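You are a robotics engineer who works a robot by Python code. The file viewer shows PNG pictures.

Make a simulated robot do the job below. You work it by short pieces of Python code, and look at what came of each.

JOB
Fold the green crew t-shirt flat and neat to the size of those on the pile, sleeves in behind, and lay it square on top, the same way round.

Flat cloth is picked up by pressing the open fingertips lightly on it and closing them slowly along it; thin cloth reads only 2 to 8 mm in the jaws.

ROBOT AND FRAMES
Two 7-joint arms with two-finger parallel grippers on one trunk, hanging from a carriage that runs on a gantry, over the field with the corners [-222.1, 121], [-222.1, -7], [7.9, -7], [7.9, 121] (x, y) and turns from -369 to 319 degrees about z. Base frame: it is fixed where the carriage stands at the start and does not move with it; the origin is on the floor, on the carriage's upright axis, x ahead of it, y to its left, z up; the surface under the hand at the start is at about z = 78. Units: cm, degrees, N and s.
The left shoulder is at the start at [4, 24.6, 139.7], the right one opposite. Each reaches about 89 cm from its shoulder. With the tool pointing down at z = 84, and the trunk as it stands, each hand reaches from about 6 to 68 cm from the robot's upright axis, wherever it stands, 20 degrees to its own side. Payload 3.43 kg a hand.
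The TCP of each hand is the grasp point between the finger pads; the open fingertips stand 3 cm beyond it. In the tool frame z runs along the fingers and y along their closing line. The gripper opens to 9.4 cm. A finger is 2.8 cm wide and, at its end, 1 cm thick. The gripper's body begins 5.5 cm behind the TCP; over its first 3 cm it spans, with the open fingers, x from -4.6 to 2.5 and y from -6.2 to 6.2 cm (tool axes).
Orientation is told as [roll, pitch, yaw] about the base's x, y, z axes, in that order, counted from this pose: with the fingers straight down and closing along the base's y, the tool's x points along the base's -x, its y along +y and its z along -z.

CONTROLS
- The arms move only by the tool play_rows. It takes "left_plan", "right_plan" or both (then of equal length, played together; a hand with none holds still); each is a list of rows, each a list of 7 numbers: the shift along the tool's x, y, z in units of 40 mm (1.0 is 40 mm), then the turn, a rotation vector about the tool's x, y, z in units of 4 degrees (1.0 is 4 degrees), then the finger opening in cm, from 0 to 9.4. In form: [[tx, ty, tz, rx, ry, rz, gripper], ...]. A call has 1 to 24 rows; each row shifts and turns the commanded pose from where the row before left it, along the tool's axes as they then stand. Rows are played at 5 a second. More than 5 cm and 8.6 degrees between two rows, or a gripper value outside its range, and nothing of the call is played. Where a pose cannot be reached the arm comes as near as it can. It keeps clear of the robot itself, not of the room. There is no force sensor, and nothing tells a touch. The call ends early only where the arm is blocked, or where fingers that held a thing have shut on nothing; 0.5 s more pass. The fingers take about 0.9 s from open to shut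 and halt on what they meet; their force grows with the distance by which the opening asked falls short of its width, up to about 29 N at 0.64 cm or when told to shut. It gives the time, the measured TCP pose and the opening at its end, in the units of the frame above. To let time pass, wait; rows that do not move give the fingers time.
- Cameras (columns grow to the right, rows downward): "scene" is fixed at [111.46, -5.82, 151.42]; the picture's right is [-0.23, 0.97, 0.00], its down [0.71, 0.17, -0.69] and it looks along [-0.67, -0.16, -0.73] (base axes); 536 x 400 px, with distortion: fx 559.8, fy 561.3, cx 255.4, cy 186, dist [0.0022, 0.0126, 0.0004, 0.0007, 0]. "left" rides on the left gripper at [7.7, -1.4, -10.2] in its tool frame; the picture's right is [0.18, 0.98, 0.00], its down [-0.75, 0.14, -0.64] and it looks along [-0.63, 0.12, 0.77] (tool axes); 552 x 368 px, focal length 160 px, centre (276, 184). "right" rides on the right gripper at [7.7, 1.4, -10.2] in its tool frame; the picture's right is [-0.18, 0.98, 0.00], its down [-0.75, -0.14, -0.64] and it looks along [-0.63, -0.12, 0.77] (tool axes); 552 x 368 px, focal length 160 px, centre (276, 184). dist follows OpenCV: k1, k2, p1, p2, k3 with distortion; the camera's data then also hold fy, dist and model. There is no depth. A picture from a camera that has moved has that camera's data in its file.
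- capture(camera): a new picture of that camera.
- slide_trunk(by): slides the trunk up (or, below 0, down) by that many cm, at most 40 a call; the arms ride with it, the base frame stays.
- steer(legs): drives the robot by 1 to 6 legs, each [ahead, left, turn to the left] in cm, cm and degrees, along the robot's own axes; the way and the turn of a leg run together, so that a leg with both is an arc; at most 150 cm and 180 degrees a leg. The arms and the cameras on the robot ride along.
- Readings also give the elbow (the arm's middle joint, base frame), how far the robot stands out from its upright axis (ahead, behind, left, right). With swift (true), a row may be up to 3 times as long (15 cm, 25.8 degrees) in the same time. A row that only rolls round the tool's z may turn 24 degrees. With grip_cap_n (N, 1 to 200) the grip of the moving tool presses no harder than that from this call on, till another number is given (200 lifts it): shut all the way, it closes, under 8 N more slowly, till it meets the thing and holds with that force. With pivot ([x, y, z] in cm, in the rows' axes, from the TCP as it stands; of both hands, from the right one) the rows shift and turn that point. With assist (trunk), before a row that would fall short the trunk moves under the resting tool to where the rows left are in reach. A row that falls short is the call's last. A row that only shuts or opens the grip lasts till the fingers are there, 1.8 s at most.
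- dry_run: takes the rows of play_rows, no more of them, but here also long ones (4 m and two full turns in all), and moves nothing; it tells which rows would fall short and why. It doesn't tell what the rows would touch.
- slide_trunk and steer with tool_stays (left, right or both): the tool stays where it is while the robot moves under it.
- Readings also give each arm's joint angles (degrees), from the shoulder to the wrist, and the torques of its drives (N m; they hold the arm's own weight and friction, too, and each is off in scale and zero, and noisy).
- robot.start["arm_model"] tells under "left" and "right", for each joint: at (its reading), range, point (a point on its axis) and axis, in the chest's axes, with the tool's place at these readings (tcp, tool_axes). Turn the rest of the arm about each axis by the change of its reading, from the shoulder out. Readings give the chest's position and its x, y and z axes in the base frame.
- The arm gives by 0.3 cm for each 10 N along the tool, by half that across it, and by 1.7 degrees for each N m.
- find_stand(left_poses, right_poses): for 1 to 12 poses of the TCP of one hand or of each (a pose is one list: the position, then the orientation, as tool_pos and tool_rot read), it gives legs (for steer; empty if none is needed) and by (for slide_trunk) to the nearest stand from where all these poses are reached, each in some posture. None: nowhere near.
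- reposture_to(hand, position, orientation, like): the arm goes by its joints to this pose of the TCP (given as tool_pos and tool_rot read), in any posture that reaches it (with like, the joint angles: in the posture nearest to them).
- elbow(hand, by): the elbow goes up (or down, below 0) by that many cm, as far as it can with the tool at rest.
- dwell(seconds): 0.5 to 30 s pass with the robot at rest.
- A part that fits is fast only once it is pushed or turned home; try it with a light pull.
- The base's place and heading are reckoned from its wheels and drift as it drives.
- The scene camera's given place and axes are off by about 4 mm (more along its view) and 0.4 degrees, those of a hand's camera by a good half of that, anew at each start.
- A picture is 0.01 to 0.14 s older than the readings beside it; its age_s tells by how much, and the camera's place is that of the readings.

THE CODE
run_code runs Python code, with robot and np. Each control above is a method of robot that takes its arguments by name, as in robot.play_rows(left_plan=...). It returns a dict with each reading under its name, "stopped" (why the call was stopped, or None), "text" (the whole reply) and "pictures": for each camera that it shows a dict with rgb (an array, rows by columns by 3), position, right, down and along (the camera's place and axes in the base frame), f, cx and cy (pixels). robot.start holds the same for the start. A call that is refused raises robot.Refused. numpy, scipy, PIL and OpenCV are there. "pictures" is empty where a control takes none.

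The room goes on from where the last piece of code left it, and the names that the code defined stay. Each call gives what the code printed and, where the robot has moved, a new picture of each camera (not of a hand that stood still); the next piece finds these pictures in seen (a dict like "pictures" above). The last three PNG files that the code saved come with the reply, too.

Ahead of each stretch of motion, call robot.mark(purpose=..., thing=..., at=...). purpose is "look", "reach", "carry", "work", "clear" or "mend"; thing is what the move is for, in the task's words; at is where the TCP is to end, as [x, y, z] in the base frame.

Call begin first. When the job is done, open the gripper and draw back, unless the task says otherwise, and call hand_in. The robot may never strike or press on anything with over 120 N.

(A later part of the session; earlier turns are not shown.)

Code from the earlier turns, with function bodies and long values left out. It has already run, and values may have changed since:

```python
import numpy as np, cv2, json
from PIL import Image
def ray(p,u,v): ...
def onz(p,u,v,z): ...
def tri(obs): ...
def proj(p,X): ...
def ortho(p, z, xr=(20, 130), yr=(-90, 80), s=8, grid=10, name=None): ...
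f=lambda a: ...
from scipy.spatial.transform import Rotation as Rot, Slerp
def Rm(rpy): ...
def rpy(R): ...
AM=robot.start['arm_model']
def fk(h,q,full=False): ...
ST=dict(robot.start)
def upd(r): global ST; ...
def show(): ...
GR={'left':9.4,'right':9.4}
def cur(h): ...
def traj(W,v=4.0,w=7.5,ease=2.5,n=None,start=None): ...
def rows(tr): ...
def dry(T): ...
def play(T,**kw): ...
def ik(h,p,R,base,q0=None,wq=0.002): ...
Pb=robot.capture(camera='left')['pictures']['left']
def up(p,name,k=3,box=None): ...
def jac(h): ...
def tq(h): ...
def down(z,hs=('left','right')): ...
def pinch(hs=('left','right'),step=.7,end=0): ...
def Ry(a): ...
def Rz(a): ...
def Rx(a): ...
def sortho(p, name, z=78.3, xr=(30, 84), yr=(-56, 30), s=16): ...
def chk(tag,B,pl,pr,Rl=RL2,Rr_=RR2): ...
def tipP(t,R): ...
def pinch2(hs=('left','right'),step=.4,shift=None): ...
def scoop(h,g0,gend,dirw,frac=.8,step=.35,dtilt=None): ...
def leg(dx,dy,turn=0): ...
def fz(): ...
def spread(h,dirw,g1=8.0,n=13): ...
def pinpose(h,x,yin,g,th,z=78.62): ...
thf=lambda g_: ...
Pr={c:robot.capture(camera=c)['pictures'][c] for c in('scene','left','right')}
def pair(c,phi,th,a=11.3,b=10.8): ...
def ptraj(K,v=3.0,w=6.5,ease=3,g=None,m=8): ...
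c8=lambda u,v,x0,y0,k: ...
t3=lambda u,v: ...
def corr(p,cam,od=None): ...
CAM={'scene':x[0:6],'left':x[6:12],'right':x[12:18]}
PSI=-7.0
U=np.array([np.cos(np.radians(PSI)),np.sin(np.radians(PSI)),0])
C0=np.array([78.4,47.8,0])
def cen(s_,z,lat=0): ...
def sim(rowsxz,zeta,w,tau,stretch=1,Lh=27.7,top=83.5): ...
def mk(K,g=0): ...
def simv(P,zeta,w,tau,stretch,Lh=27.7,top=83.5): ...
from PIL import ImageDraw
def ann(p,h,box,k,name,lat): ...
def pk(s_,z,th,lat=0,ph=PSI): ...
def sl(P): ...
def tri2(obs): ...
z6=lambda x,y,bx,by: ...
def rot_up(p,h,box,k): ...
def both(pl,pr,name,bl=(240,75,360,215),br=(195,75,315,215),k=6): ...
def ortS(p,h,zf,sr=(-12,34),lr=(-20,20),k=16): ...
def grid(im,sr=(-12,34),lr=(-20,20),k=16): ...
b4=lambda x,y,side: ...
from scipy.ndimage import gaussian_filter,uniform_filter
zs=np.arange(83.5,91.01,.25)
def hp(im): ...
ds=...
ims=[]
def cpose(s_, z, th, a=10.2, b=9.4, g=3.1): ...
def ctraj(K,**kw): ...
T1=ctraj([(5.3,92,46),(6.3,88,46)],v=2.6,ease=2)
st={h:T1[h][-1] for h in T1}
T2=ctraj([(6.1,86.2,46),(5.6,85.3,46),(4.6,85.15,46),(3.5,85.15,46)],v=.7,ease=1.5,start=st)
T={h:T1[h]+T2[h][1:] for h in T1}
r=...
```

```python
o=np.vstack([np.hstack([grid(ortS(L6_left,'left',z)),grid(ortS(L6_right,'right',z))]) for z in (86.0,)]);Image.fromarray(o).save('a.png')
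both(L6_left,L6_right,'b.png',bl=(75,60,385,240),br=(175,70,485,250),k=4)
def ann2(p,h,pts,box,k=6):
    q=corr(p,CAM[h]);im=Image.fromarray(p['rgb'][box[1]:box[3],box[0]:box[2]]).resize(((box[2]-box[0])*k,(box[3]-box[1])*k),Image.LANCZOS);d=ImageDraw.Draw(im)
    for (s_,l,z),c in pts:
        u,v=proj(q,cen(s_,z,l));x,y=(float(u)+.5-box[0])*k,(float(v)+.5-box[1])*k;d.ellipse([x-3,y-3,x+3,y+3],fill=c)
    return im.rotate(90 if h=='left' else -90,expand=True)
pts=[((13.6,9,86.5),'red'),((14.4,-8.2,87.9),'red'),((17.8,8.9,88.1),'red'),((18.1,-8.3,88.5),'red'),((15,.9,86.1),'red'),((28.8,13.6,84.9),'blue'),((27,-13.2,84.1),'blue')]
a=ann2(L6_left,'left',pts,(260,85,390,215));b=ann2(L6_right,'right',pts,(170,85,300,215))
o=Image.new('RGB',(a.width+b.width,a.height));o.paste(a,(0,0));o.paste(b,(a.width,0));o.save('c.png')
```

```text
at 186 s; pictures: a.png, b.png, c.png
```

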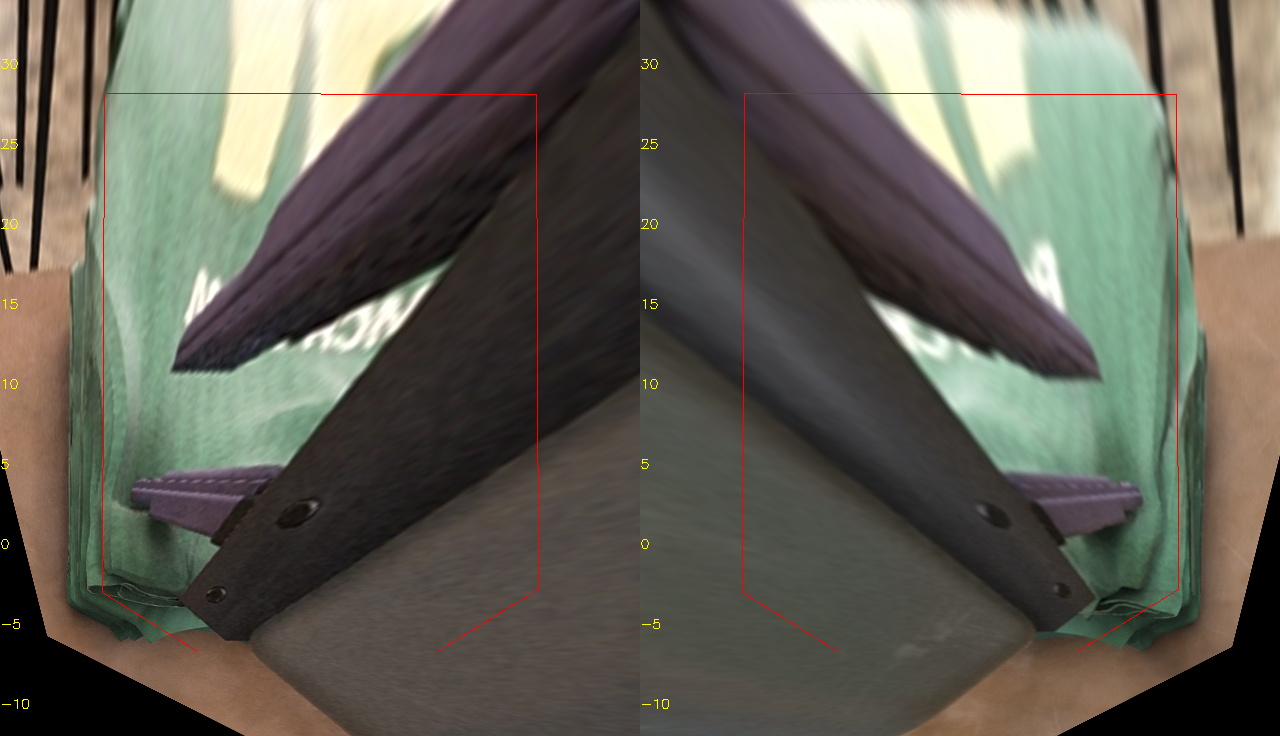

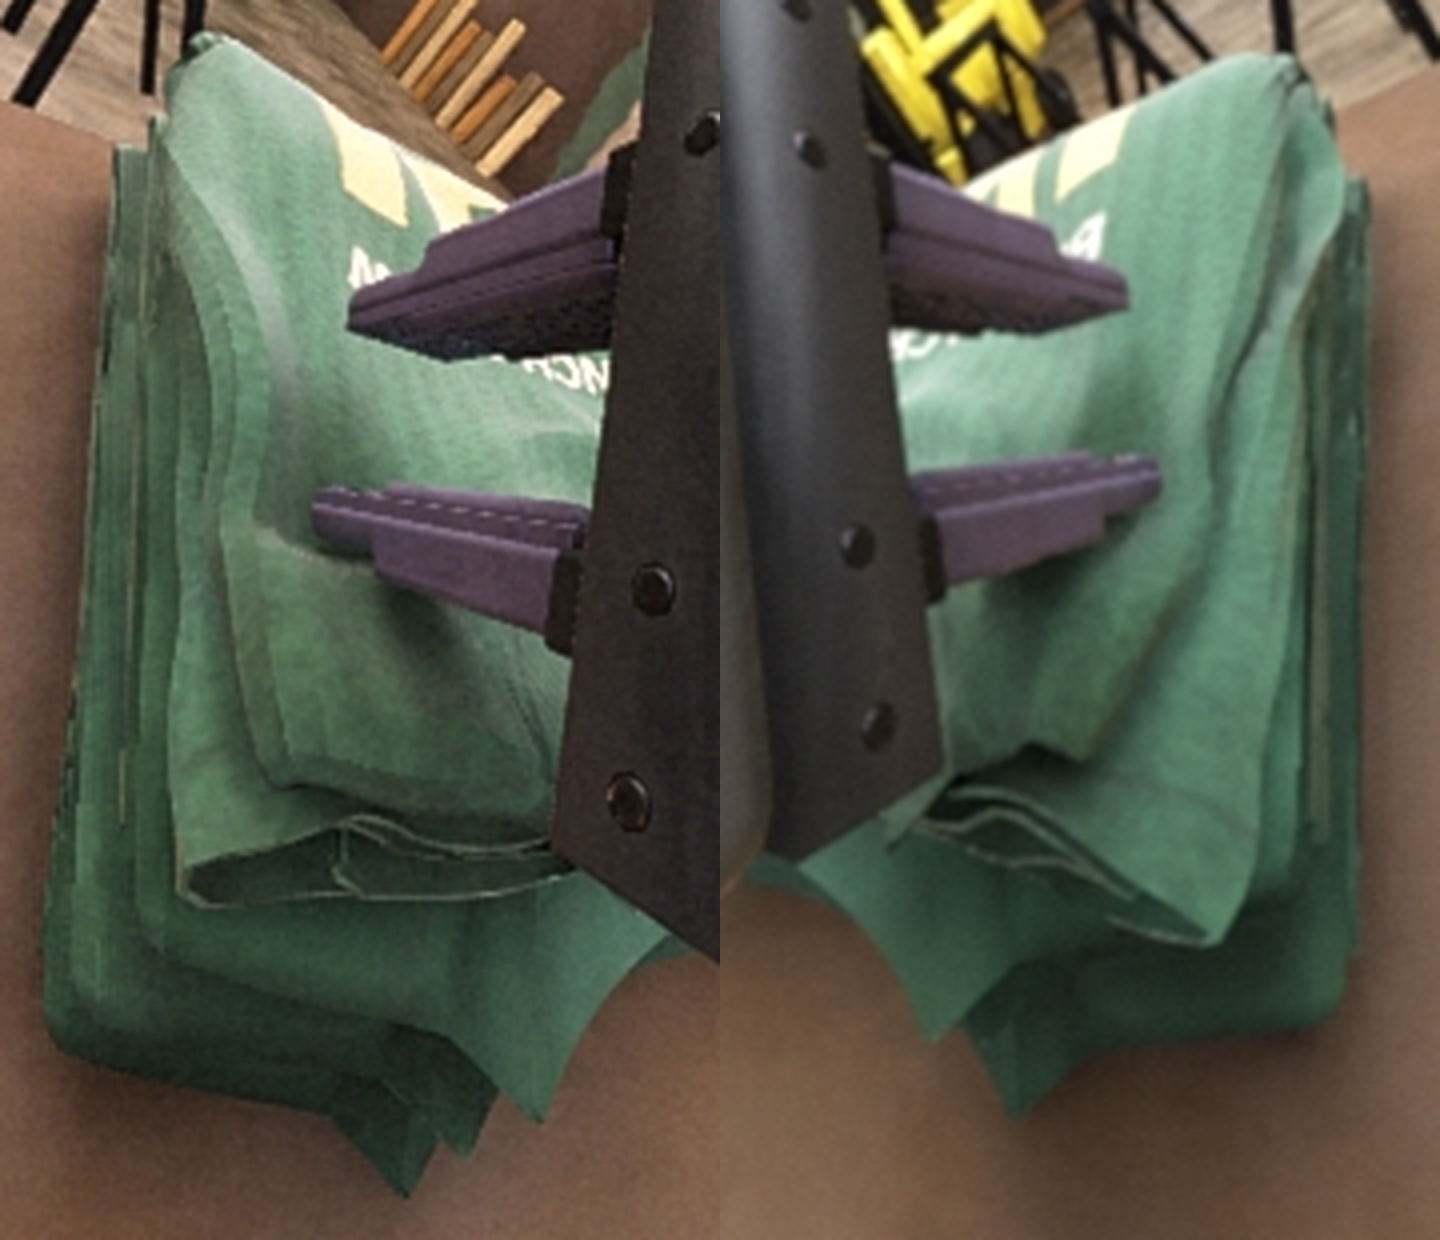

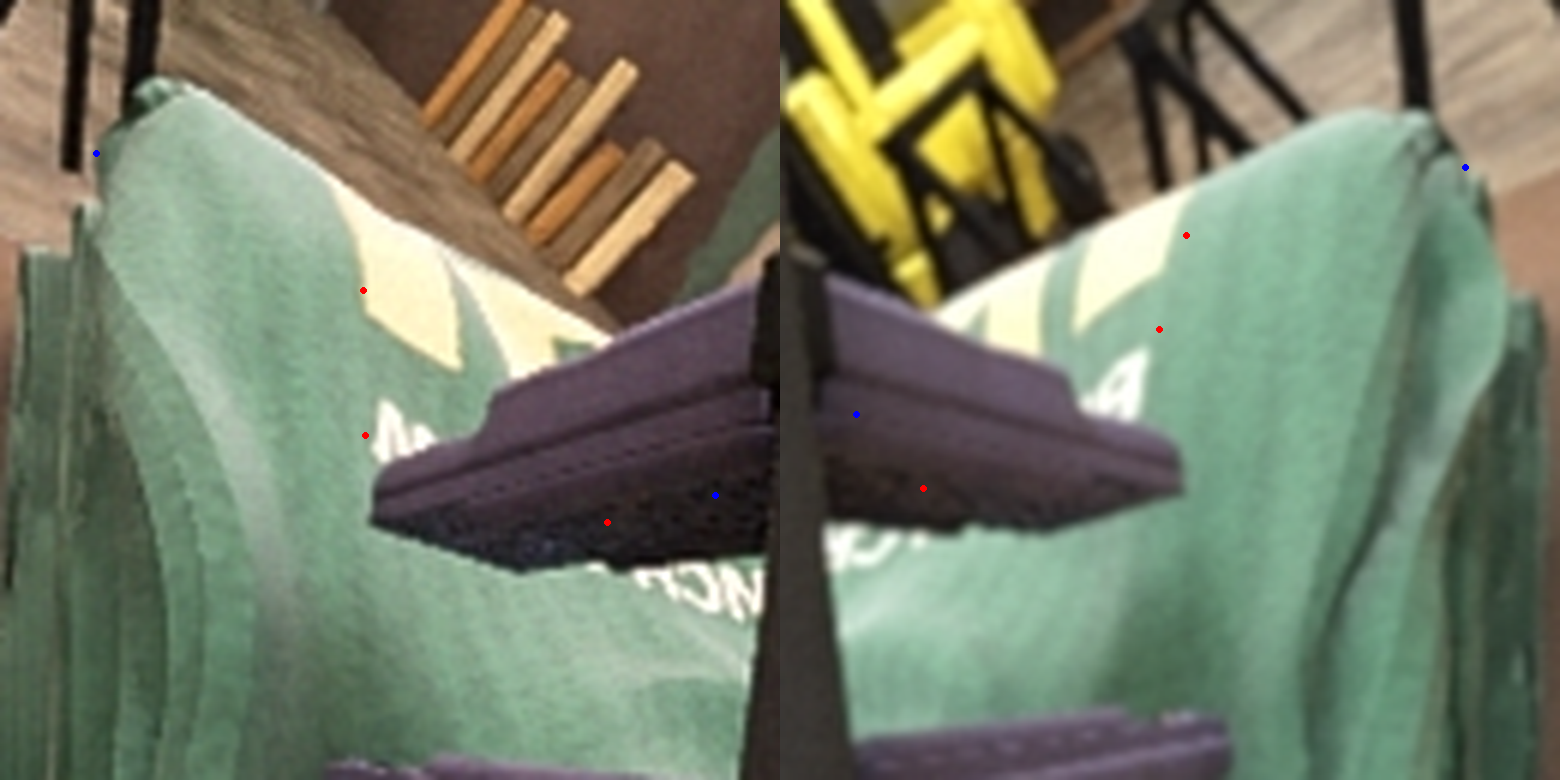

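```python
def unrot(x,y,h,box,k,x0=0):
    x-=x0
    return (box[2]-y/k-.5,box[1]+x/k-.5) if h=='left' else (box[0]+y/k-.5,box[3]-x/k-.5)
def rayS(p,h,uv,lab):
    o,d=ray(corr(p,CAM[h]),*uv);out=[]
    for s_ in (18,22,25,28):
        t=(s_-(o-C0)@U)/(d@U);out.append(sl(o+t*d).tolist())
    print(lab,sl(o),out)
bl6=(260,85,390,215);br6=(170,85,300,215)
rayS(L6_left,'left',unrot(152,80,'left',bl6,6),'L6 knot top')
rayS(L6_left,'left',unrot(185,85,'left',bl6,6),'L6 crest')
rayS(L6_left,'left',unrot(102,150,'left',bl6,6),'L6 outer')
rayS(L6_left,'left',unrot(600,328,'left',bl6,6),'L6 mid crest')
rayS(L5_left,'left',unrot(150,58,'left',(160,65,335,215),6),'L5 knot')
rayS(L5_left,'left',unrot(185,50,'left',(160,65,335,215),6),'L5 crest')
rayS(L4_left,'left',unrot(190,115,'left',(240,75,360,215),6),'L4 crest')
rayS(L4_left,'left',unrot(148,128,'left',(240,75,360,215),6),'L4 knot')
rayS(L6_right,'right',unrot(1420,115,'right',br6,6,780),'R6 knot')
rayS(L6_right,'right',unrot(1365,110,'right',br6,6,780),'R6 crest')
rayS(L6_right,'right',unrot(1505,300,'right',br6,6,780),'R6 bulge')
rayS(L5_right,'right',unrot(1655,60,'right',(222,65,397,215),6,900),'R5 knot')
rayS(L5_right,'right',unrot(1610,50,'right',(222,65,397,215),6,900),'R5 crest')
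rayS(L4_right,'right',unrot(1450,95,'right',(195,75,315,215),6,840),'R4 crest')
```

```text
L6 knot top [-5.2 17.4 95. ] [[18.0, 14.4, 89.9], [22.0, 13.8, 89.0], [25.0, 13.4, 88.4], [28.0, 13.0, 87.7]]
L6 crest [-5.2 17.4 95. ] [[18.0, 13.8, 90.1], [22.0, 13.2, 89.3], [25.0, 12.7, 88.7], [28.0, 12.2, 88.0]]
L6 outer [-5.2 17.4 95. ] [[18.0, 14.8, 88.2], [22.0, 14.3, 87.1], [25.0, 13.9, 86.2], [28.0, 13.6, 85.3]]
L6 mid crest [-5.2 17.4 95. ] [[18.0, 2.7, 90.0], [22.0, 0.1, 89.2], [25.0, -1.8, 88.5], [28.0, -3.7, 87.9]]
L5 knot [-15.4  18.7 109.1] [[18.0, 14.4, 91.4], [22.0, 13.9, 89.3], [25.0, 13.5, 87.7], [28.0, 13.1, 86.1]]
L5 crest [-15.4  18.7 109.1] [[18.0, 13.6, 92.1], [22.0, 13.0, 90.1], [25.0, 12.5, 88.5], [28.0, 12.0, 87.0]]
L4 crest [-12.   18.6  90.8] [[18.0, 13.7, 88.7], [22.0, 13.1, 88.5], [25.0, 12.6, 88.3], [28.0, 12.1, 88.1]]
L4 knot [-12.   18.6  90.8] [[18.0, 14.6, 88.0], [22.0, 14.0, 87.6], [25.0, 13.6, 87.4], [28.0, 13.2, 87.1]]
R6 knot [ -5.9 -17.3  95.2] [[18.0, -13.9, 88.6], [22.0, -13.3, 87.5], [25.0, -12.8, 86.7], [28.0, -12.4, 85.8]]
R6 crest [ -5.9 -17.3  95.2] [[18.0, -12.9, 89.2], [22.0, -12.2, 88.2], [25.0, -11.7, 87.5], [28.0, -11.1, 86.7]]
R6 bulge [ -5.9 -17.3  95.2] [[18.0, -14.2, 83.9], [22.0, -13.7, 82.0], [25.0, -13.3, 80.6], [28.0, -12.9, 79.2]]
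R5 knot [-16.2 -18.7 109.3] [[18.0, -14.3, 90.2], [22.0, -13.8, 87.9], [25.0, -13.4, 86.2], [28.0, -13.0, 84.6]]
R5 crest [-16.2 -18.7 109.3] [[18.0, -13.1, 91.1], [22.0, -12.5, 88.9], [25.0, -12.0, 87.4], [28.0, -11.5, 85.8]]
R4 crest [-12.9 -18.6  90.6] [[18.0, -12.7, 89.3], [22.0, -12.0, 89.1], [25.0, -11.4, 88.9], [28.0, -10.8, 88.8]]
at 186 s; pictures: none, as the robot has not moved
```

```python
a=Image.fromarray(Pr['scene']['rgb'][290:380,320:410]).resize((720,720),Image.LANCZOS)
b=Image.fromarray(Pr['left']['rgb'][40:130,0:90]).resize((720,720),Image.LANCZOS)
c=Image.fromarray(Pr['right']['rgb'][35:125,462:552]).resize((720,720),Image.LANCZOS)
o=Image.new('RGB',(2160,720));[o.paste(x,(720*i,0)) for i,x in enumerate((a,b,c))];o.save('a.png')
q=corr(Pr['scene'],CAM['scene'])
print(onz(q,320+45,290+57,78.04))
for z in (79,80,81,82,83): 
    P=onz(q,365,347,78.04);P[2]=z;print(z,[round(float(x),1) for x in proj(q,P)])
```

```text
[71.47744309  0.55373447 78.04      ]
79 [366.0, 343.7]
80 [367.0, 340.3]
81 [368.1, 336.8]
82 [369.1, 333.2]
83 [370.2, 329.5]
at 186 s; pictures: none, as the robot has not moved
```

View a.png

```text
The path a.png is not an absolute path, it should start with `/`. Maybe you meant /a.png?
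```

```python
o.resize((1800,600)).save('loop.png')
import os;print(os.getcwd())
```

```text
/workdir/runs/start0
at 186 s; pictures: loop.png
```

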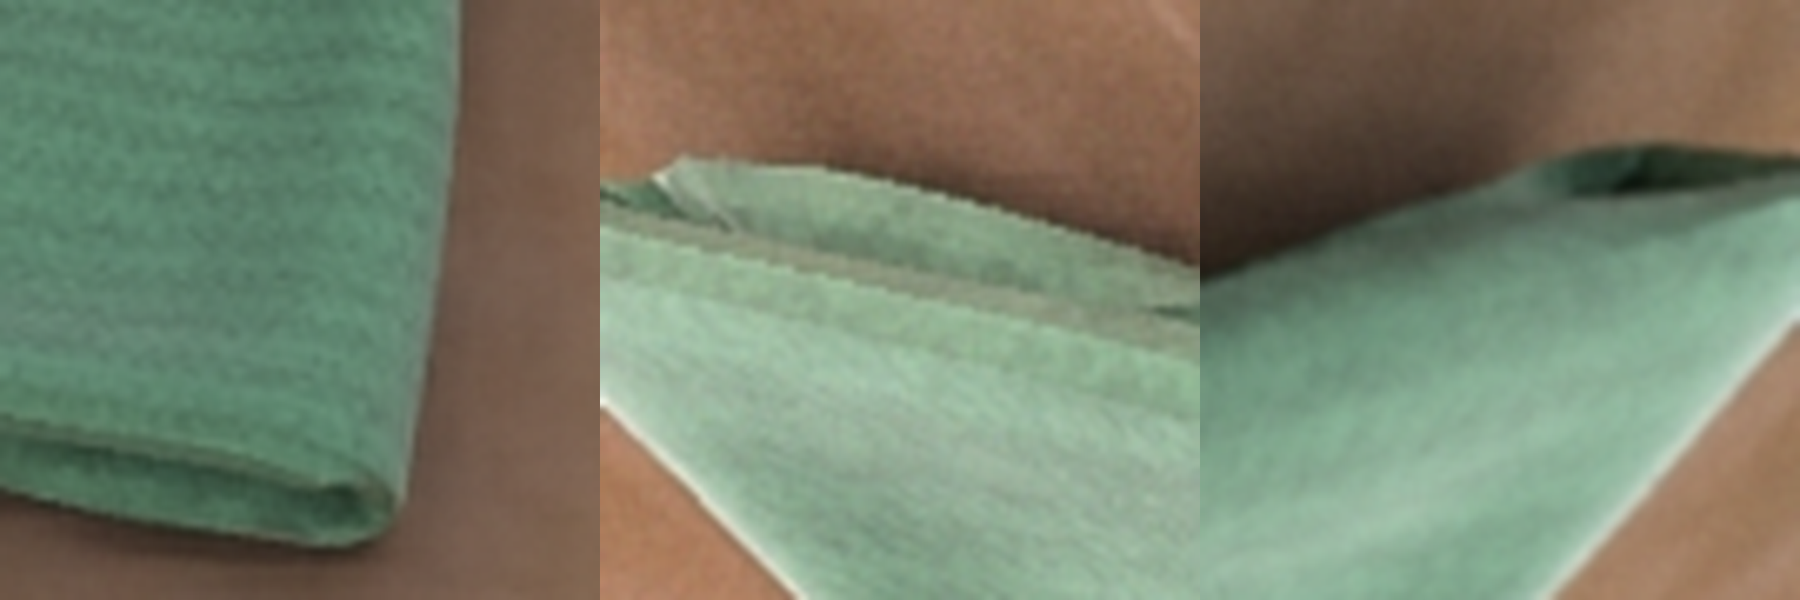

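```python
W={};pv=pair(cen(0,105),PSI,40)
for h in GR:
    p,R=cur(h)
    W[h]=[(p+[0,0,4],R,GR[h]),(p+[0,0,9]-1.5*U,R,5.5),(pv[h][0],pv[h][1],9.4)]
T=traj(W,v=2.6,w=5,ease=3);r=dry(T)
if 'short' not in r['text']:
    robot.mark(purpose='clear',thing='green crew t-shirt',at=[float(x) for x in T['left'][-1][0]])
    r=play(T);show()
    for k in ('left','right'):
        p=robot.capture(camera=k)['pictures'][k];globals()['L7_'+k]=p
    both(L7_left,L7_right,'b.png',bl=(150,65,325,215),br=(230,65,405,215),k=6)
    o=np.hstack([grid(ortS(L7_left,'left',86.0)),grid(ortS(L7_right,'right',86.0))]);Image.fromarray(o).save('a.png')
```

```text
10 rows; dry: every row is in reach
left err [ 0.03 -0.01  0.06] rot 0.4 grip 9.4
right err [ 0.05  0.02 -0.05] rot 0.1 grip 9.4
time_s 192.5
stopped None
left_tool_pos [77.89, 59.24, 107.36]
left_tool_rot [40.2, 0.3, -96.9]
left_grip_width 9.4
left_joint angles [91.3, 27.8, -84.7, 79.7, -67.2, -29.2, 41.1]
left_elbow [45.1, 85.2, 125.8]
right_tool_pos [75.22, 37.34, 107.25]
right_tool_rot [-40.0, -0.1, 83.0]
right_grip_width 9.4
right_joint angles [83.3, 16.9, -70.2, 74.0, -79.4, -44.1, 47.9]
right_elbow [42.3, 15.9, 121.9]
robot x, y, heading [7.36, 50.09, -3.8]
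chest position [7.35, 49.98, 124.74]
at 193 s; pictures: scene, right, left, b.png, a.png
```

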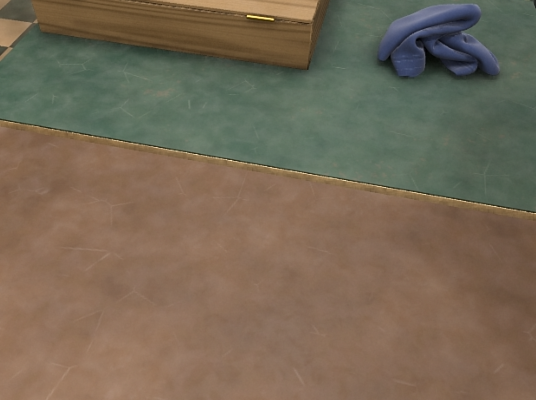

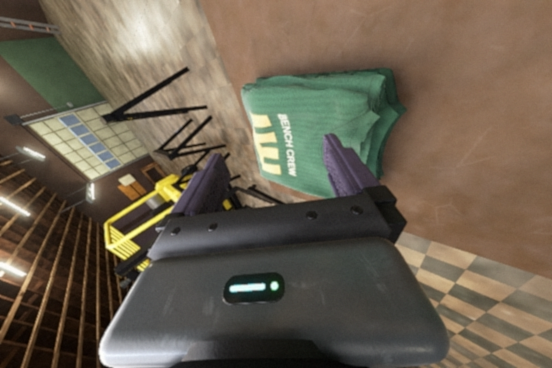

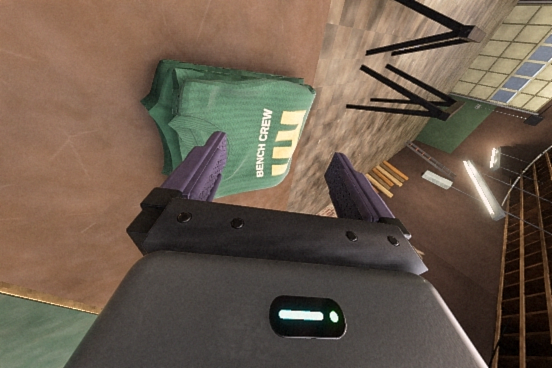

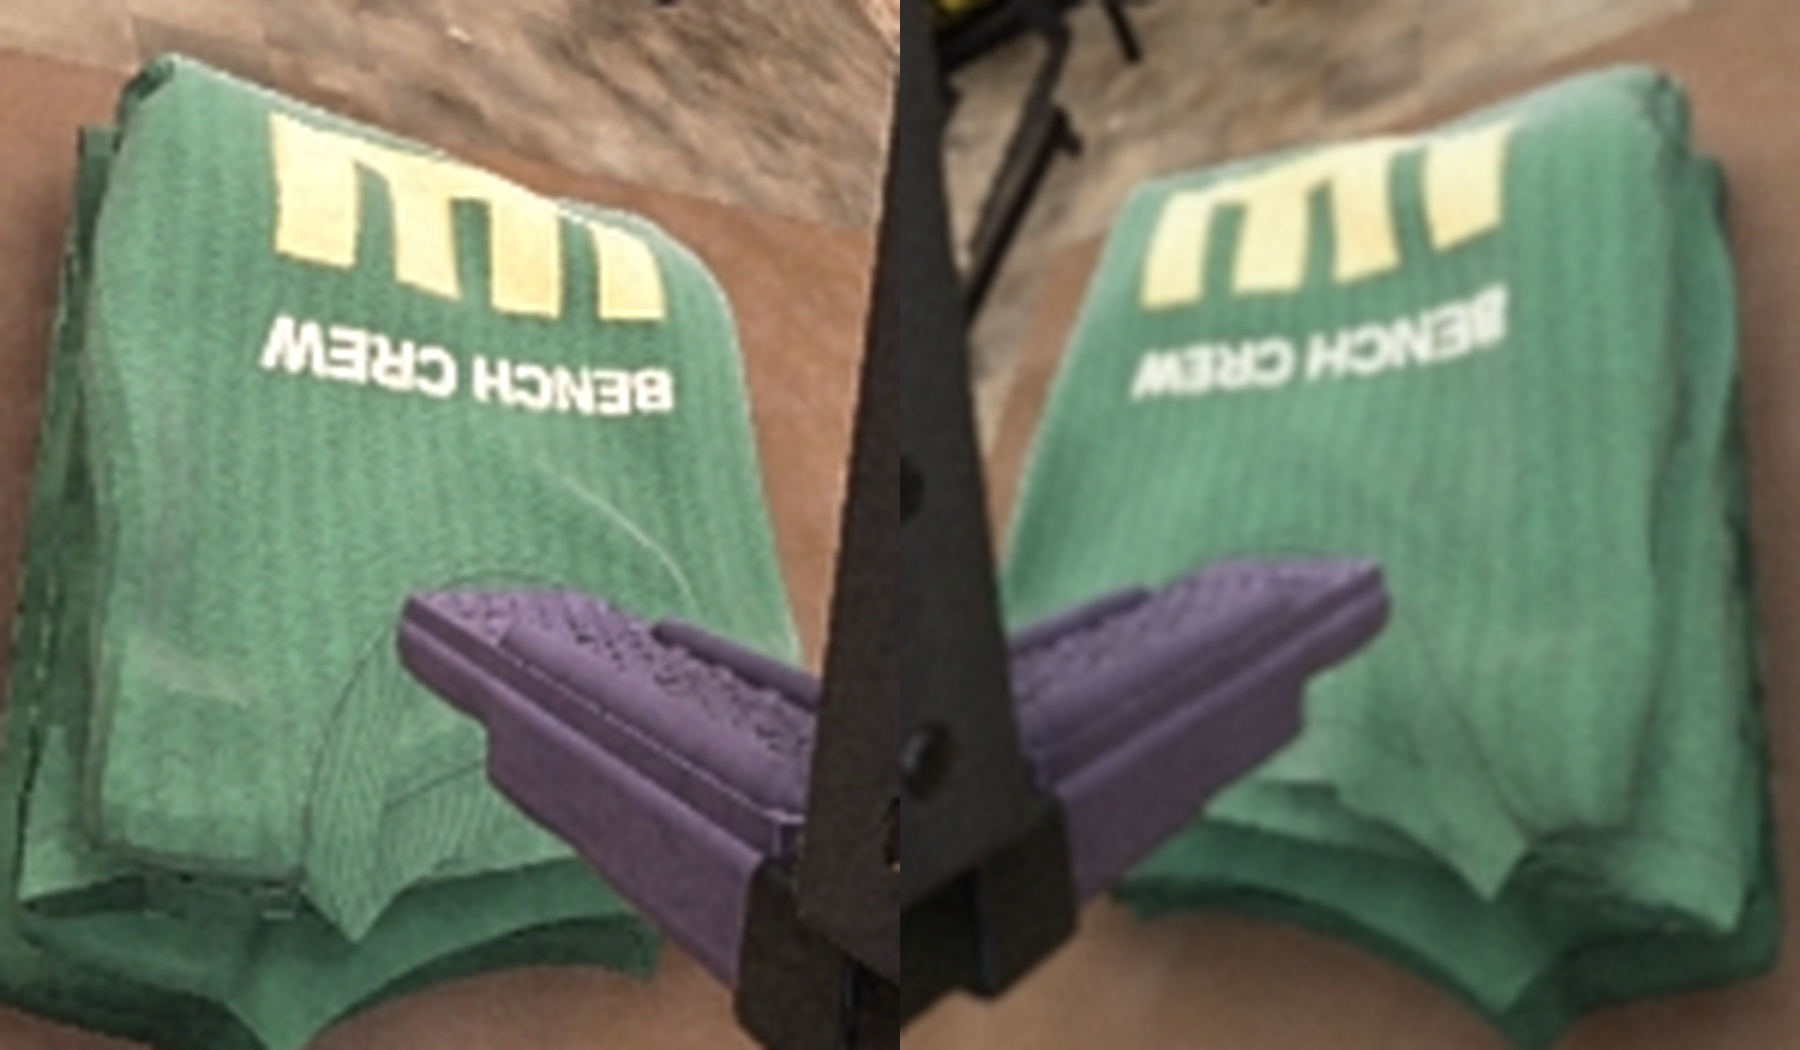

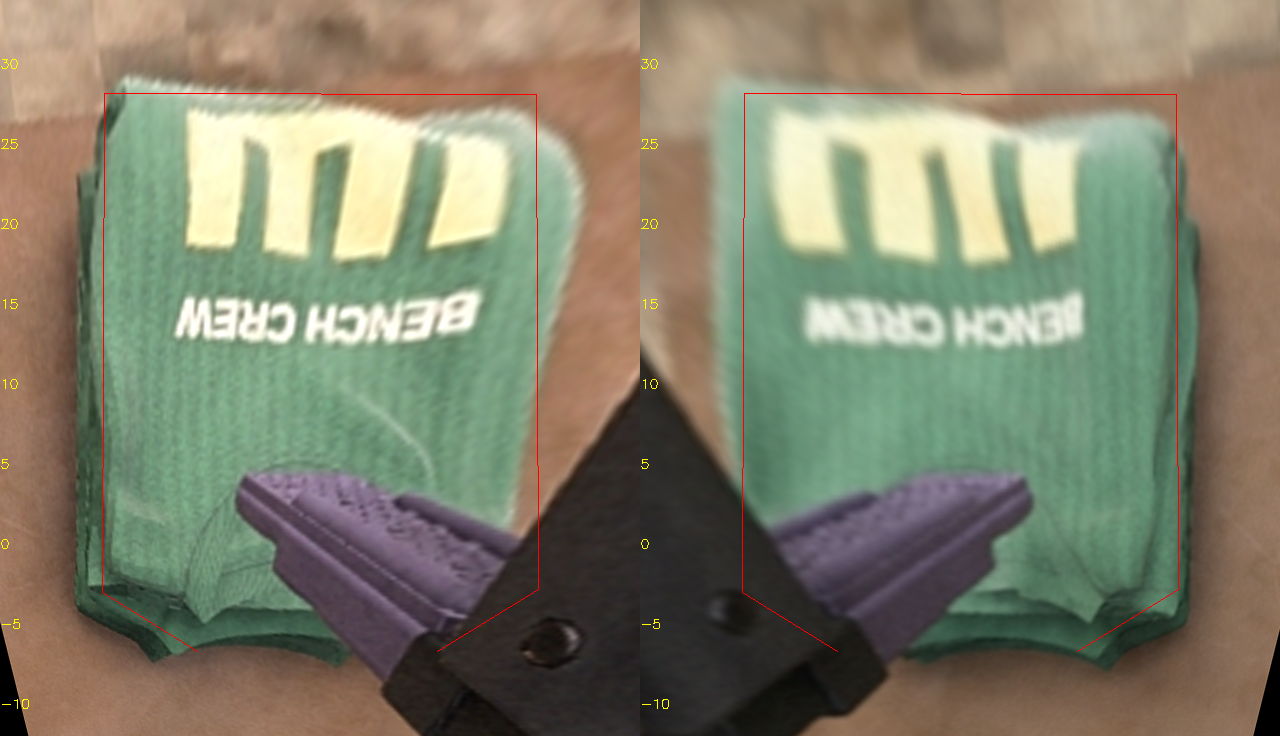

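```python
bl7=(150,65,325,215);br7=(230,65,405,215)
F={'W near':((263,365),(1132,398)),'B near':((670,410),(1505,335)),'H':((487,375),(1325,355)),'yellow L near':((276,252),(1142,307)),'yellow L far':((269,113),(1172,195)),'yellow R near':((665,320),(1502,220)),'yellow R near in':((600,318),(1437,250)),'bar2 near':((460,302),(1303,288)),'bar3 near':((492,310),(1335,283)),'far L corner':((175,53),(1140,183)),
'slot mid':((480,200),(1325,182))}
for n,(a,b) in F.items():
    X,e=tri2([(L7_left,'left',*unrot(*a,'left',bl7,6)),(L7_right,'right',*unrot(*b,'right',br7,6,900))]);print(n,sl(X),e)
rayS(L7_left,'left',unrot(175,53,'left',bl7,6),'L7 crest')
rayS(L7_left,'left',unrot(122,95,'left',bl7,6),'L7 outer')
rayS(L7_left,'left',unrot(480,168,'left',bl7,6),'L7 mid')
rayS(L7_right,'right',unrot(1645,65,'right',br7,6,900),'R7 crest')
rayS(L7_right,'right',unrot(1685,100,'right',br7,6,900),'R7 outer')
sc=[];k=8
for z in zs:
    a=hp(ortS(L7_left,'left',z,k=k));b=hp(ortS(L7_right,'right',z,k=k));w=lambda x:gaussian_filter(x,9)
    sc.append(w(a*b)/np.sqrt(w(a*a)*w(b*b)+1e-6))
sc=np.array(sc);zb=zs[sc.argmax(0)];cb=sc.max(0)
print('      ',*['%6d'%l for l in range(12,-13,-3)])
for s_ in range(26,4,-2):
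    print('%5d '%s_,*[('%6.1f'%zb[int((34-s_)*k),int((20-l)*k)] if cb[int((34-s_)*k),int((20-l)*k)]>.7 else '     .') for l in range(12,-13,-3)])
o=np.hstack([grid(ortS(Pb,'left',83.5)),grid(ortS(L7_left,'left',87.5)),grid(ortS(L7_right,'right',87.5))]);Image.fromarray(o).save('c.png')
```

```text
W near [12.5  9.1 86.4] [0.12, 0.12]
B near [12.4 -8.1 87.1] [0.06, 0.06]
H [14.2 -0.1 85.5] [0.15, 0.15]
yellow L near [16.8  9.  87.8] [0.02, 0.02]
yellow L far [24.2  9.1 88.2] [0.01, 0.01]
yellow R near [16.6 -8.3 88.5] [0.04, 0.04]
yellow R near in [17.  -5.4 87.4] [0.08, 0.08]
bar2 near [17.3  1.1 86.4] [0.06, 0.06]
bar3 near [17.2 -0.5 86.4] [0.05, 0.05]
far L corner [26.8 12.5 87.7] [0.03, 0.03]
slot mid [22.2  0.  88. ] [0.12, 0.12]
L7 crest [ -9.5  18.6 114.2] [[18.0, 14.0, 94.2], [22.0, 13.3, 91.3], [25.0, 12.8, 89.1], [28.0, 12.3, 86.9]]
L7 outer [ -9.5  18.6 114.2] [[18.0, 14.9, 92.0], [22.0, 14.4, 88.8], [25.0, 14.0, 86.4], [28.0, 13.6, 84.0]]
L7 mid [ -9.5  18.6 114.2] [[18.0, 3.3, 93.2], [22.0, 1.1, 90.1], [25.0, -0.6, 87.8], [28.0, -2.2, 85.5]]
R7 crest [-10.2 -18.7 114.4] [[18.0, -14.1, 92.5], [22.0, -13.4, 89.4], [25.0, -13.0, 87.1], [28.0, -12.5, 84.7]]
R7 outer [-10.2 -18.7 114.4] [[18.0, -14.8, 90.7], [22.0, -14.2, 87.3], [25.0, -13.8, 84.8], [28.0, -13.4, 82.3]]
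           12      9      6      3      0     -3     -6     -9    -12
   26       .   88.5   84.0   84.0   84.0   84.5   84.8   87.2      .
   24       .   88.5   83.8   87.8   88.0   88.5   84.5      .      .
   22       .   88.5   88.2   87.8   83.5   88.8   88.8      .      .
   20       .   88.5   88.0   91.0   91.0   88.5   88.8   89.0   88.5
   18    90.8   88.0   87.5   90.8   86.8   83.5   87.8   89.0      .
   16    90.8   88.0   87.5   87.0   86.8   85.8   87.5   87.5      .
   14       .   86.5   86.2   90.2   90.0   85.8   87.2   87.5      .
   12       .   86.5   86.0   85.5   85.5   85.5   85.8   87.5      .
   10    83.8   86.5   87.5   86.8   91.0   86.5   86.5      .      .
    8       .      .   89.0   91.0   91.0   86.5   87.5      .      .
    6       .      .      .      .      .      .      .      .      .
at 193 s; pictures: c.png
```

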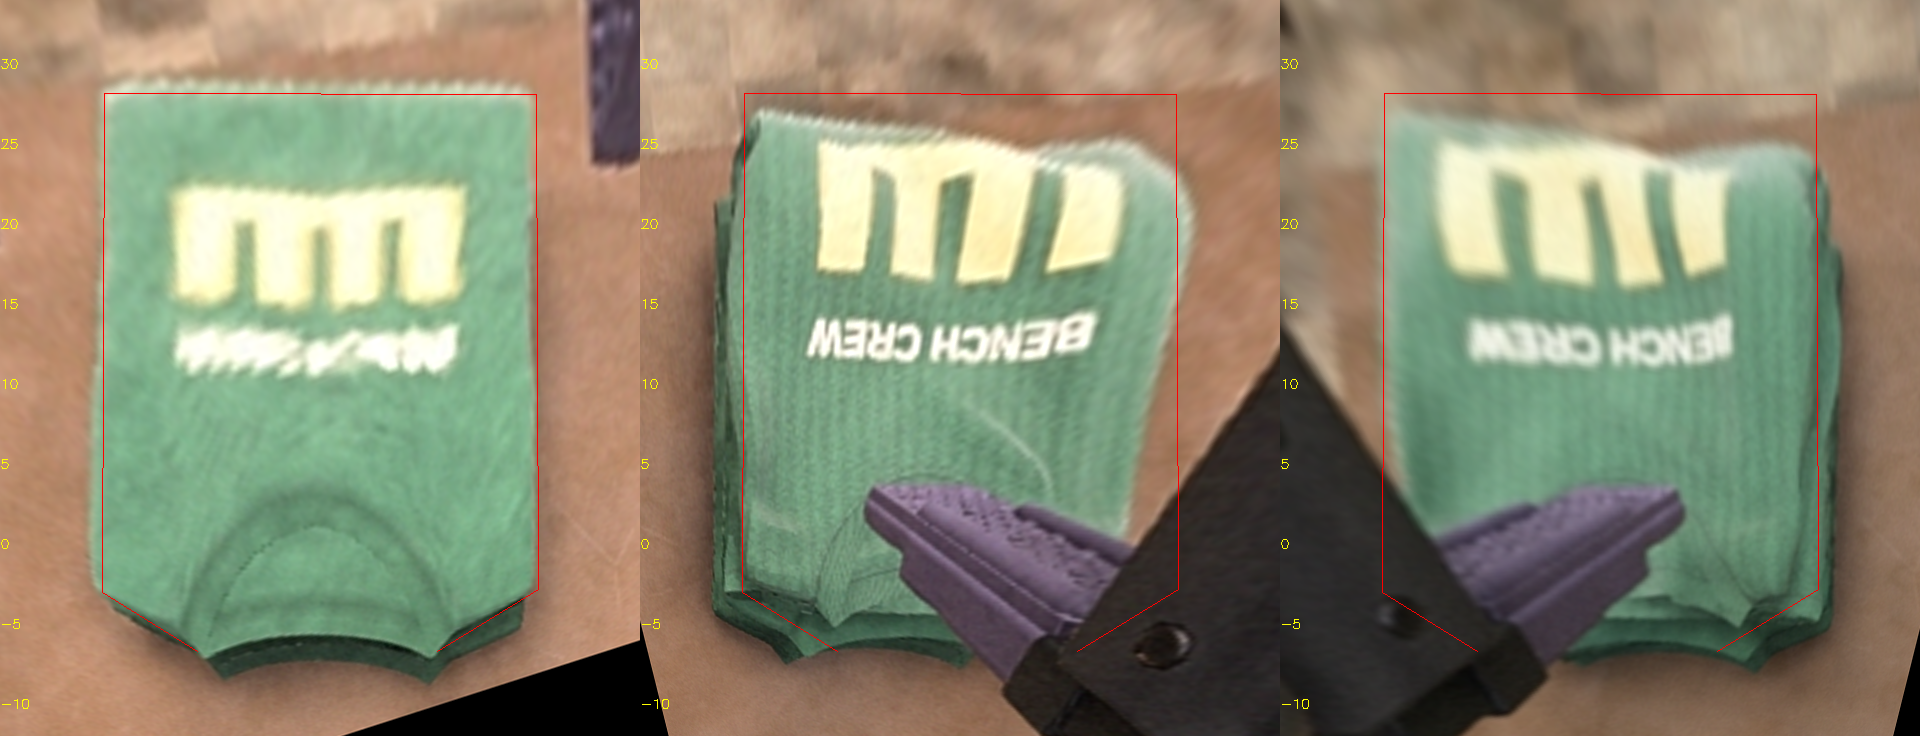

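```python
def Rp(th,az=PSI): return Rz(az)@Ry(-th)@Rm([0,0,180])
def ppose(s_,l,z,th,az=PSI):
    R=Rp(th,az);tip=cen(s_,z,l)+1.4*R[:,0];return tip-3*R[:,2],R
print(Rp(45).round(2),AM['left']['range'])
for hd in (-40,-50,-60,-70,-80):
  for cz in (124.7,116):
    for th in (42,50):
        out=[];q=None
        base=(7.35,50,hd,cz)
        for a in np.linspace(0,1,6):
            p0,R0=cur('left');p1,R1=ppose(22,7.5,95,th);R=Slerp([0,1],Rot.from_matrix([R0,R1]))(a).as_matrix();q,e1,e2,el=ik('left',p0+(p1-p0)*a,R,base,q)
        for l in (7.5,-7.5):
            q,e1,e2,el=ik('left',*ppose(24,l,84.8,th),base,q);out.append((q.tolist(),float(e1),float(e2),el.tolist()))
        print(hd,cz,th,out)
print({k:v for k,v in ST.items() if 'stand' in k or 'trunk' in k})
```

```text
[[ 0.7  -0.12  0.7 ]
 [-0.09 -0.99 -0.09]
 [ 0.71 -0.   -0.71]] [[-66.0, 170.0], [-23.0, 147.0], [-147.0, 147.0], [2.0, 144.0], [-84.0, 84.0], [-115.0, 115.0], [-172.0, 172.0]]
-40 124.7 42 [([82.0, 25.0, -146.0, 65.0, -83.0, -59.0, -171.0], 15.59, 78.4, [58.0, 56.0, 118.0]), ([86.0, 14.0, -146.0, 65.0, -83.0, -50.0, -171.0], 17.8, 78.3, [56.0, 50.0, 120.0])]
-40 124.7 50 [([83.0, 25.0, -146.0, 21.0, -46.0, 20.0, -171.0], 4.94, 26.6, [58.0, 56.0, 118.0]), ([82.0, 14.0, -146.0, 16.0, -46.0, 22.0, -171.0], 6.87, 30.0, [55.0, 50.0, 118.0])]
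-40 116 42 [([49.0, 25.0, -146.0, 7.0, -83.0, -114.0, -171.0], 19.32, 155.1, [51.0, 62.0, 93.0]), ([63.0, 17.0, -146.0, 25.0, -83.0, -114.0, -171.0], 17.95, 164.3, [53.0, 55.0, 99.0])]
-40 116 50 [([66.0, 33.0, -146.0, 43.0, -83.0, -114.0, -171.0], 14.56, 104.5, [57.0, 63.0, 102.0]), ([77.0, 22.0, -146.0, 57.0, -83.0, -97.0, -171.0], 15.07, 111.5, [57.0, 55.0, 106.0])]
-50 124.7 42 [([-65.0, 146.0, -19.0, 67.0, -7.0, 23.0, -171.0], 8.86, 47.9, [61.0, 55.0, 134.0]), ([-65.0, 146.0, -1.0, 69.0, -18.0, 18.0, -171.0], 10.92, 56.6, [61.0, 54.0, 134.0])]
-50 124.7 50 [([-65.0, 135.0, -4.0, 62.0, -13.0, 23.0, -113.0], 7.46, 15.8, [62.0, 61.0, 132.0]), ([-65.0, 146.0, -1.0, 65.0, -12.0, 20.0, -101.0], 10.2, 19.6, [61.0, 54.0, 134.0])]
-50 116 42 [([-65.0, 146.0, -35.0, 100.0, -83.0, -114.0, -171.0], 22.74, 95.1, [61.0, 56.0, 125.0]), ([-65.0, 146.0, -20.0, 100.0, -83.0, -114.0, -171.0], 24.69, 106.8, [61.0, 55.0, 125.0])]
-50 116 50 [([-65.0, 146.0, -0.0, 103.0, -81.0, -57.0, -171.0], 16.67, 62.0, [61.0, 54.0, 125.0]), ([-65.0, 146.0, 16.0, 101.0, -83.0, -54.0, -171.0], 18.81, 69.9, [60.0, 54.0, 125.0])]
-60 124.7 42 [([-65.0, 131.0, -9.0, 60.0, -29.0, 27.0, -170.0], 6.95, 22.9, [64.0, 54.0, 131.0]), ([-65.0, 142.0, -7.0, 63.0, -24.0, 28.0, -157.0], 9.35, 28.3, [62.0, 48.0, 133.0])]
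-60 124.7 50 [([-65.0, 146.0, -45.0, 105.0, -83.0, -114.0, -171.0], 28.41, 123.0, [61.0, 47.0, 134.0]), ([-65.0, 146.0, -34.0, 103.0, -83.0, -114.0, -171.0], 28.22, 130.0, [61.0, 47.0, 134.0])]
-60 116 42 [([-65.0, 143.0, -39.0, 109.0, -83.0, -106.0, -171.0], 19.84, 67.5, [62.0, 49.0, 125.0]), ([-65.0, 146.0, -27.0, 109.0, -83.0, -102.0, -171.0], 20.25, 78.1, [61.0, 46.0, 125.0])]
-60 116 50 [([-65.0, 146.0, -42.0, 62.0, 5.0, 35.0, -171.0], 3.97, 35.6, [61.0, 47.0, 125.0]), ([-65.0, 146.0, -26.0, 56.0, 2.0, 41.0, -171.0], 5.21, 45.7, [61.0, 46.0, 125.0])]
-70 124.7 42 [([-65.0, 95.0, -146.0, 3.0, -83.0, -114.0, -171.0], 32.81, 72.0, [64.0, 66.0, 127.0]), ([-65.0, 106.0, -146.0, 3.0, -83.0, -114.0, -171.0], 38.3, 63.1, [65.0, 60.0, 130.0])]
-70 124.7 50 [([-65.0, 130.0, -49.0, 103.0, -83.0, -114.0, -171.0], 24.28, 88.9, [64.0, 46.0, 131.0]), ([-65.0, 142.0, -43.0, 110.0, -83.0, -114.0, -171.0], 26.18, 88.8, [61.0, 40.0, 133.0])]
-70 116 42 [([-65.0, 113.0, -95.0, 3.0, 82.0, 30.0, -171.0], 14.29, 41.0, [65.0, 57.0, 121.0]), ([-65.0, 142.0, -61.0, 42.0, 57.0, 57.0, -171.0], 11.83, 54.3, [62.0, 41.0, 125.0])]
-70 116 50 [([-65.0, 130.0, -27.0, 53.0, -29.0, 40.0, -171.0], 2.05, 8.5, [64.0, 45.0, 122.0]), ([-65.0, 139.0, -19.0, 55.0, -31.0, 39.0, -164.0], 3.79, 15.2, [62.0, 40.0, 124.0])]
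-80 124.7 42 [([-65.0, 120.0, -59.0, 94.0, -83.0, -114.0, -171.0], 24.51, 124.0, [65.0, 42.0, 129.0]), ([-65.0, 134.0, -52.0, 104.0, -83.0, -114.0, -171.0], 25.79, 121.8, [62.0, 35.0, 132.0])]
-80 124.7 50 [([-65.0, 110.0, -49.0, 97.0, -83.0, -114.0, -171.0], 19.8, 63.7, [66.0, 47.0, 127.0]), ([-65.0, 125.0, -39.0, 108.0, -83.0, -102.0, -171.0], 20.81, 70.1, [64.0, 38.0, 130.0])]
-80 116 42 [([-65.0, 128.0, -67.0, 58.0, 25.0, 41.0, -171.0], 3.9, 29.0, [63.0, 38.0, 123.0]), ([-65.0, 143.0, -56.0, 67.0, 11.0, 39.0, -171.0], 4.64, 28.3, [59.0, 31.0, 125.0])]
-80 116 50 [([-65.0, 110.0, -48.0, 34.0, 20.0, 57.0, -98.0], 0.0, 0.0, [66.0, 47.0, 118.0]), ([-65.0, 122.0, -29.0, 42.0, -10.0, 55.0, -112.0], 0.75, 2.7, [64.0, 40.0, 121.0])]
{'trunk travel left (down, up)': [-39.9, 38.2], 'stands out': [76.0, 9.0, 45.0, 40.0]}
at 193 s; pictures: none, as the robot has not moved
```

```python
p0,R0=cur('left')
def follow(hd,cz,th,az=PSI,by=50,verbose=False):
    q=np.array(ST['left_joint angles'])
    for a in np.linspace(0,1,8): q,e1,e2,el=ik('left',p0,R0,(7.35,50+a*(by-50),-3.8+a*(hd+3.8),124.7+a*(cz-124.7)),q)
    out=[('stay',q.tolist(),float(e1),float(e2))];base=(7.35,by,hd,cz)
    p1,R1=ppose(22,7.5,95,th,az)
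    for a in np.linspace(0,1,12):
        R=Slerp([0,1],Rot.from_matrix([R0,R1]))(a).as_matrix();q,e1,e2,el=ik('left',p0+(p1-p0)*a,R,base,q)
        if verbose: print(q,e1,e2)
    for l in (7.5,-7.5):
        q,e1,e2,el=ik('left',*ppose(24,l,84.8,th,az),base,q);out.append((q.tolist(),float(e1),float(e2),el.tolist()))
    return out
for hd in (-45,-60,-75):
  for cz in (124.7,116):
    for th in (45,52):
        print(hd,cz,th,follow(hd,cz,th))
follow(-60,116,45,verbose=True)
```

```text
-45 124.7 45 [('stay', [125.0, 107.0, -111.0, 100.0, -64.0, 19.0, -98.0], 0.0, 0.0), ([63.0, 26.0, -45.0, 10.0, -0.0, -66.0, 2.0], 2.28, 7.3, [57.0, 53.0, 113.0]), ([66.0, 16.0, -48.0, 10.0, -0.0, -67.0, 7.0], 4.68, 15.2, [55.0, 48.0, 113.0])]
-45 124.7 52 [('stay', [125.0, 107.0, -111.0, 100.0, -64.0, 19.0, -98.0], 0.0, 0.0), ([62.0, 26.0, -50.0, 10.0, -0.0, -64.0, 10.0], 1.79, 5.7, [57.0, 53.0, 112.0]), ([65.0, 16.0, -53.0, 10.0, -0.0, -65.0, 14.0], 4.25, 13.6, [54.0, 48.0, 113.0])]
-45 116 45 [('stay', [138.0, 102.0, -108.0, 97.0, -79.0, 19.0, -95.0], 0.0, 0.0), ([71.0, 27.0, -46.0, 10.0, -0.0, -74.0, -4.0], 0.91, 3.1, [58.0, 52.0, 108.0]), ([73.0, 16.0, -49.0, 10.0, -0.0, -75.0, 2.0], 3.31, 11.4, [56.0, 47.0, 108.0])]
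-45 116 52 [('stay', [138.0, 102.0, -108.0, 97.0, -79.0, 19.0, -95.0], 0.0, 0.0), ([70.0, 26.0, -50.0, 10.0, -1.0, -73.0, 4.0], 0.33, 1.1, [58.0, 52.0, 107.0]), ([72.0, 16.0, -53.0, 10.0, -0.0, -73.0, 9.0], 2.8, 9.6, [55.0, 47.0, 107.0])]
-60 124.7 45 [('stay', [117.0, 129.0, -91.0, 102.0, -77.0, 18.0, -105.0], 0.0, 0.0), ([71.0, 38.0, -146.0, 11.0, -61.0, 8.0, 103.0], 1.57, 7.2, [60.0, 46.0, 113.0]), ([74.0, 27.0, -146.0, 11.0, -63.0, 6.0, 107.0], 3.31, 15.4, [57.0, 41.0, 114.0])]
-60 124.7 52 [('stay', [117.0, 129.0, -91.0, 102.0, -77.0, 18.0, -105.0], 0.0, 0.0), ([169.0, 135.0, -146.0, 83.0, -23.0, -66.0, 9.0], 9.02, 30.3, [52.0, 73.0, 102.0]), ([169.0, 141.0, -146.0, 93.0, -28.0, -58.0, 13.0], 15.22, 46.1, [49.0, 72.0, 100.0])]
-60 116 45 [('stay', [109.0, 123.0, -75.0, 101.0, -83.0, 23.0, -99.0], 0.0, 0.0), ([169.0, 127.0, -146.0, 87.0, -33.0, -73.0, 16.0], 8.09, 28.5, [54.0, 74.0, 97.0]), ([169.0, 131.0, -146.0, 97.0, -38.0, -63.0, 23.0], 14.15, 46.0, [53.0, 73.0, 95.0])]
-60 116 52 [('stay', [109.0, 123.0, -75.0, 101.0, -83.0, 23.0, -99.0], 0.0, 0.0), ([169.0, 128.0, -146.0, 88.0, -31.0, -73.0, 18.0], 7.77, 26.6, [54.0, 74.0, 96.0]), ([169.0, 132.0, -146.0, 98.0, -36.0, -63.0, 23.0], 13.93, 44.3, [53.0, 73.0, 94.0])]
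-75 124.7 45 [('stay', [109.0, 146.0, -79.0, 97.0, -83.0, 22.0, -114.0], 0.36, 1.4), ([169.0, 127.0, -146.0, 61.0, -18.0, -81.0, 10.0], 2.41, 8.9, [59.0, 61.0, 106.0]), ([169.0, 131.0, -146.0, 77.0, -26.0, -78.0, 20.0], 7.04, 24.9, [57.0, 61.0, 104.0])]
-75 124.7 52 [('stay', [109.0, 146.0, -79.0, 97.0, -83.0, 22.0, -114.0], 0.36, 1.4), ([169.0, 127.0, -146.0, 62.0, -13.0, -80.0, 10.0], 2.03, 9.9, [59.0, 61.0, 105.0]), ([169.0, 132.0, -146.0, 77.0, -25.0, -78.0, 22.0], 6.78, 24.2, [57.0, 61.0, 103.0])]
-75 116 45 [('stay', [98.0, 145.0, -67.0, 98.0, -83.0, 30.0, -107.0], 0.0, 0.0), ([169.0, 122.0, -146.0, 66.0, -13.0, -91.0, 4.0], 1.25, 5.0, [61.0, 61.0, 99.0]), ([169.0, 127.0, -146.0, 82.0, -26.0, -86.0, 18.0], 5.93, 22.6, [59.0, 61.0, 97.0])]
-75 116 52 [('stay', [98.0, 145.0, -67.0, 98.0, -83.0, 30.0, -107.0], 0.0, 0.0), ([169.0, 121.0, -146.0, 65.0, -24.0, -89.0, 19.0], 0.77, 2.9, [61.0, 61.0, 100.0]), ([169.0, 126.0, -146.0, 82.0, -28.0, -86.0, 24.0], 5.61, 20.6, [59.0, 61.0, 97.0])]
[109. 123. -75. 101. -83.  23. -99.] 0.0 0.0
[116. 128. -82. 107. -73.  13. -85.] 0.0 0.0
[121. 131. -88. 112. -65.   1. -72.] 0.0 0.0
[125. 133. -94. 117. -57. -13. -61.] 0.0 0.0
[ 128.  133. -102.  119.  -50.  -28.  -51.] 0.0 0.0
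[ 131.  130. -110.  119.  -43.  -44.  -41.] 0.0 0.0
[ 136.  124. -119.  116.  -39.  -59.  -30.] 0.0 0.0
[ 151.  122. -132.  110.  -38.  -74.  -22.] 0.0 0.0
[ 168.  121. -146.  101.  -37.  -86.  -14.] 0.13 0.5
[ 169.  122. -146.   99.  -32.  -86.   -9.] 2.34 8.8
[ 169.  122. -146.   97.  -30.  -86.    1.] 4.49 17.7
[ 169.  122. -146.   94.  -30.  -84.   12.] 6.49 26.8
at 193 s; pictures: none, as the robot has not moved
```

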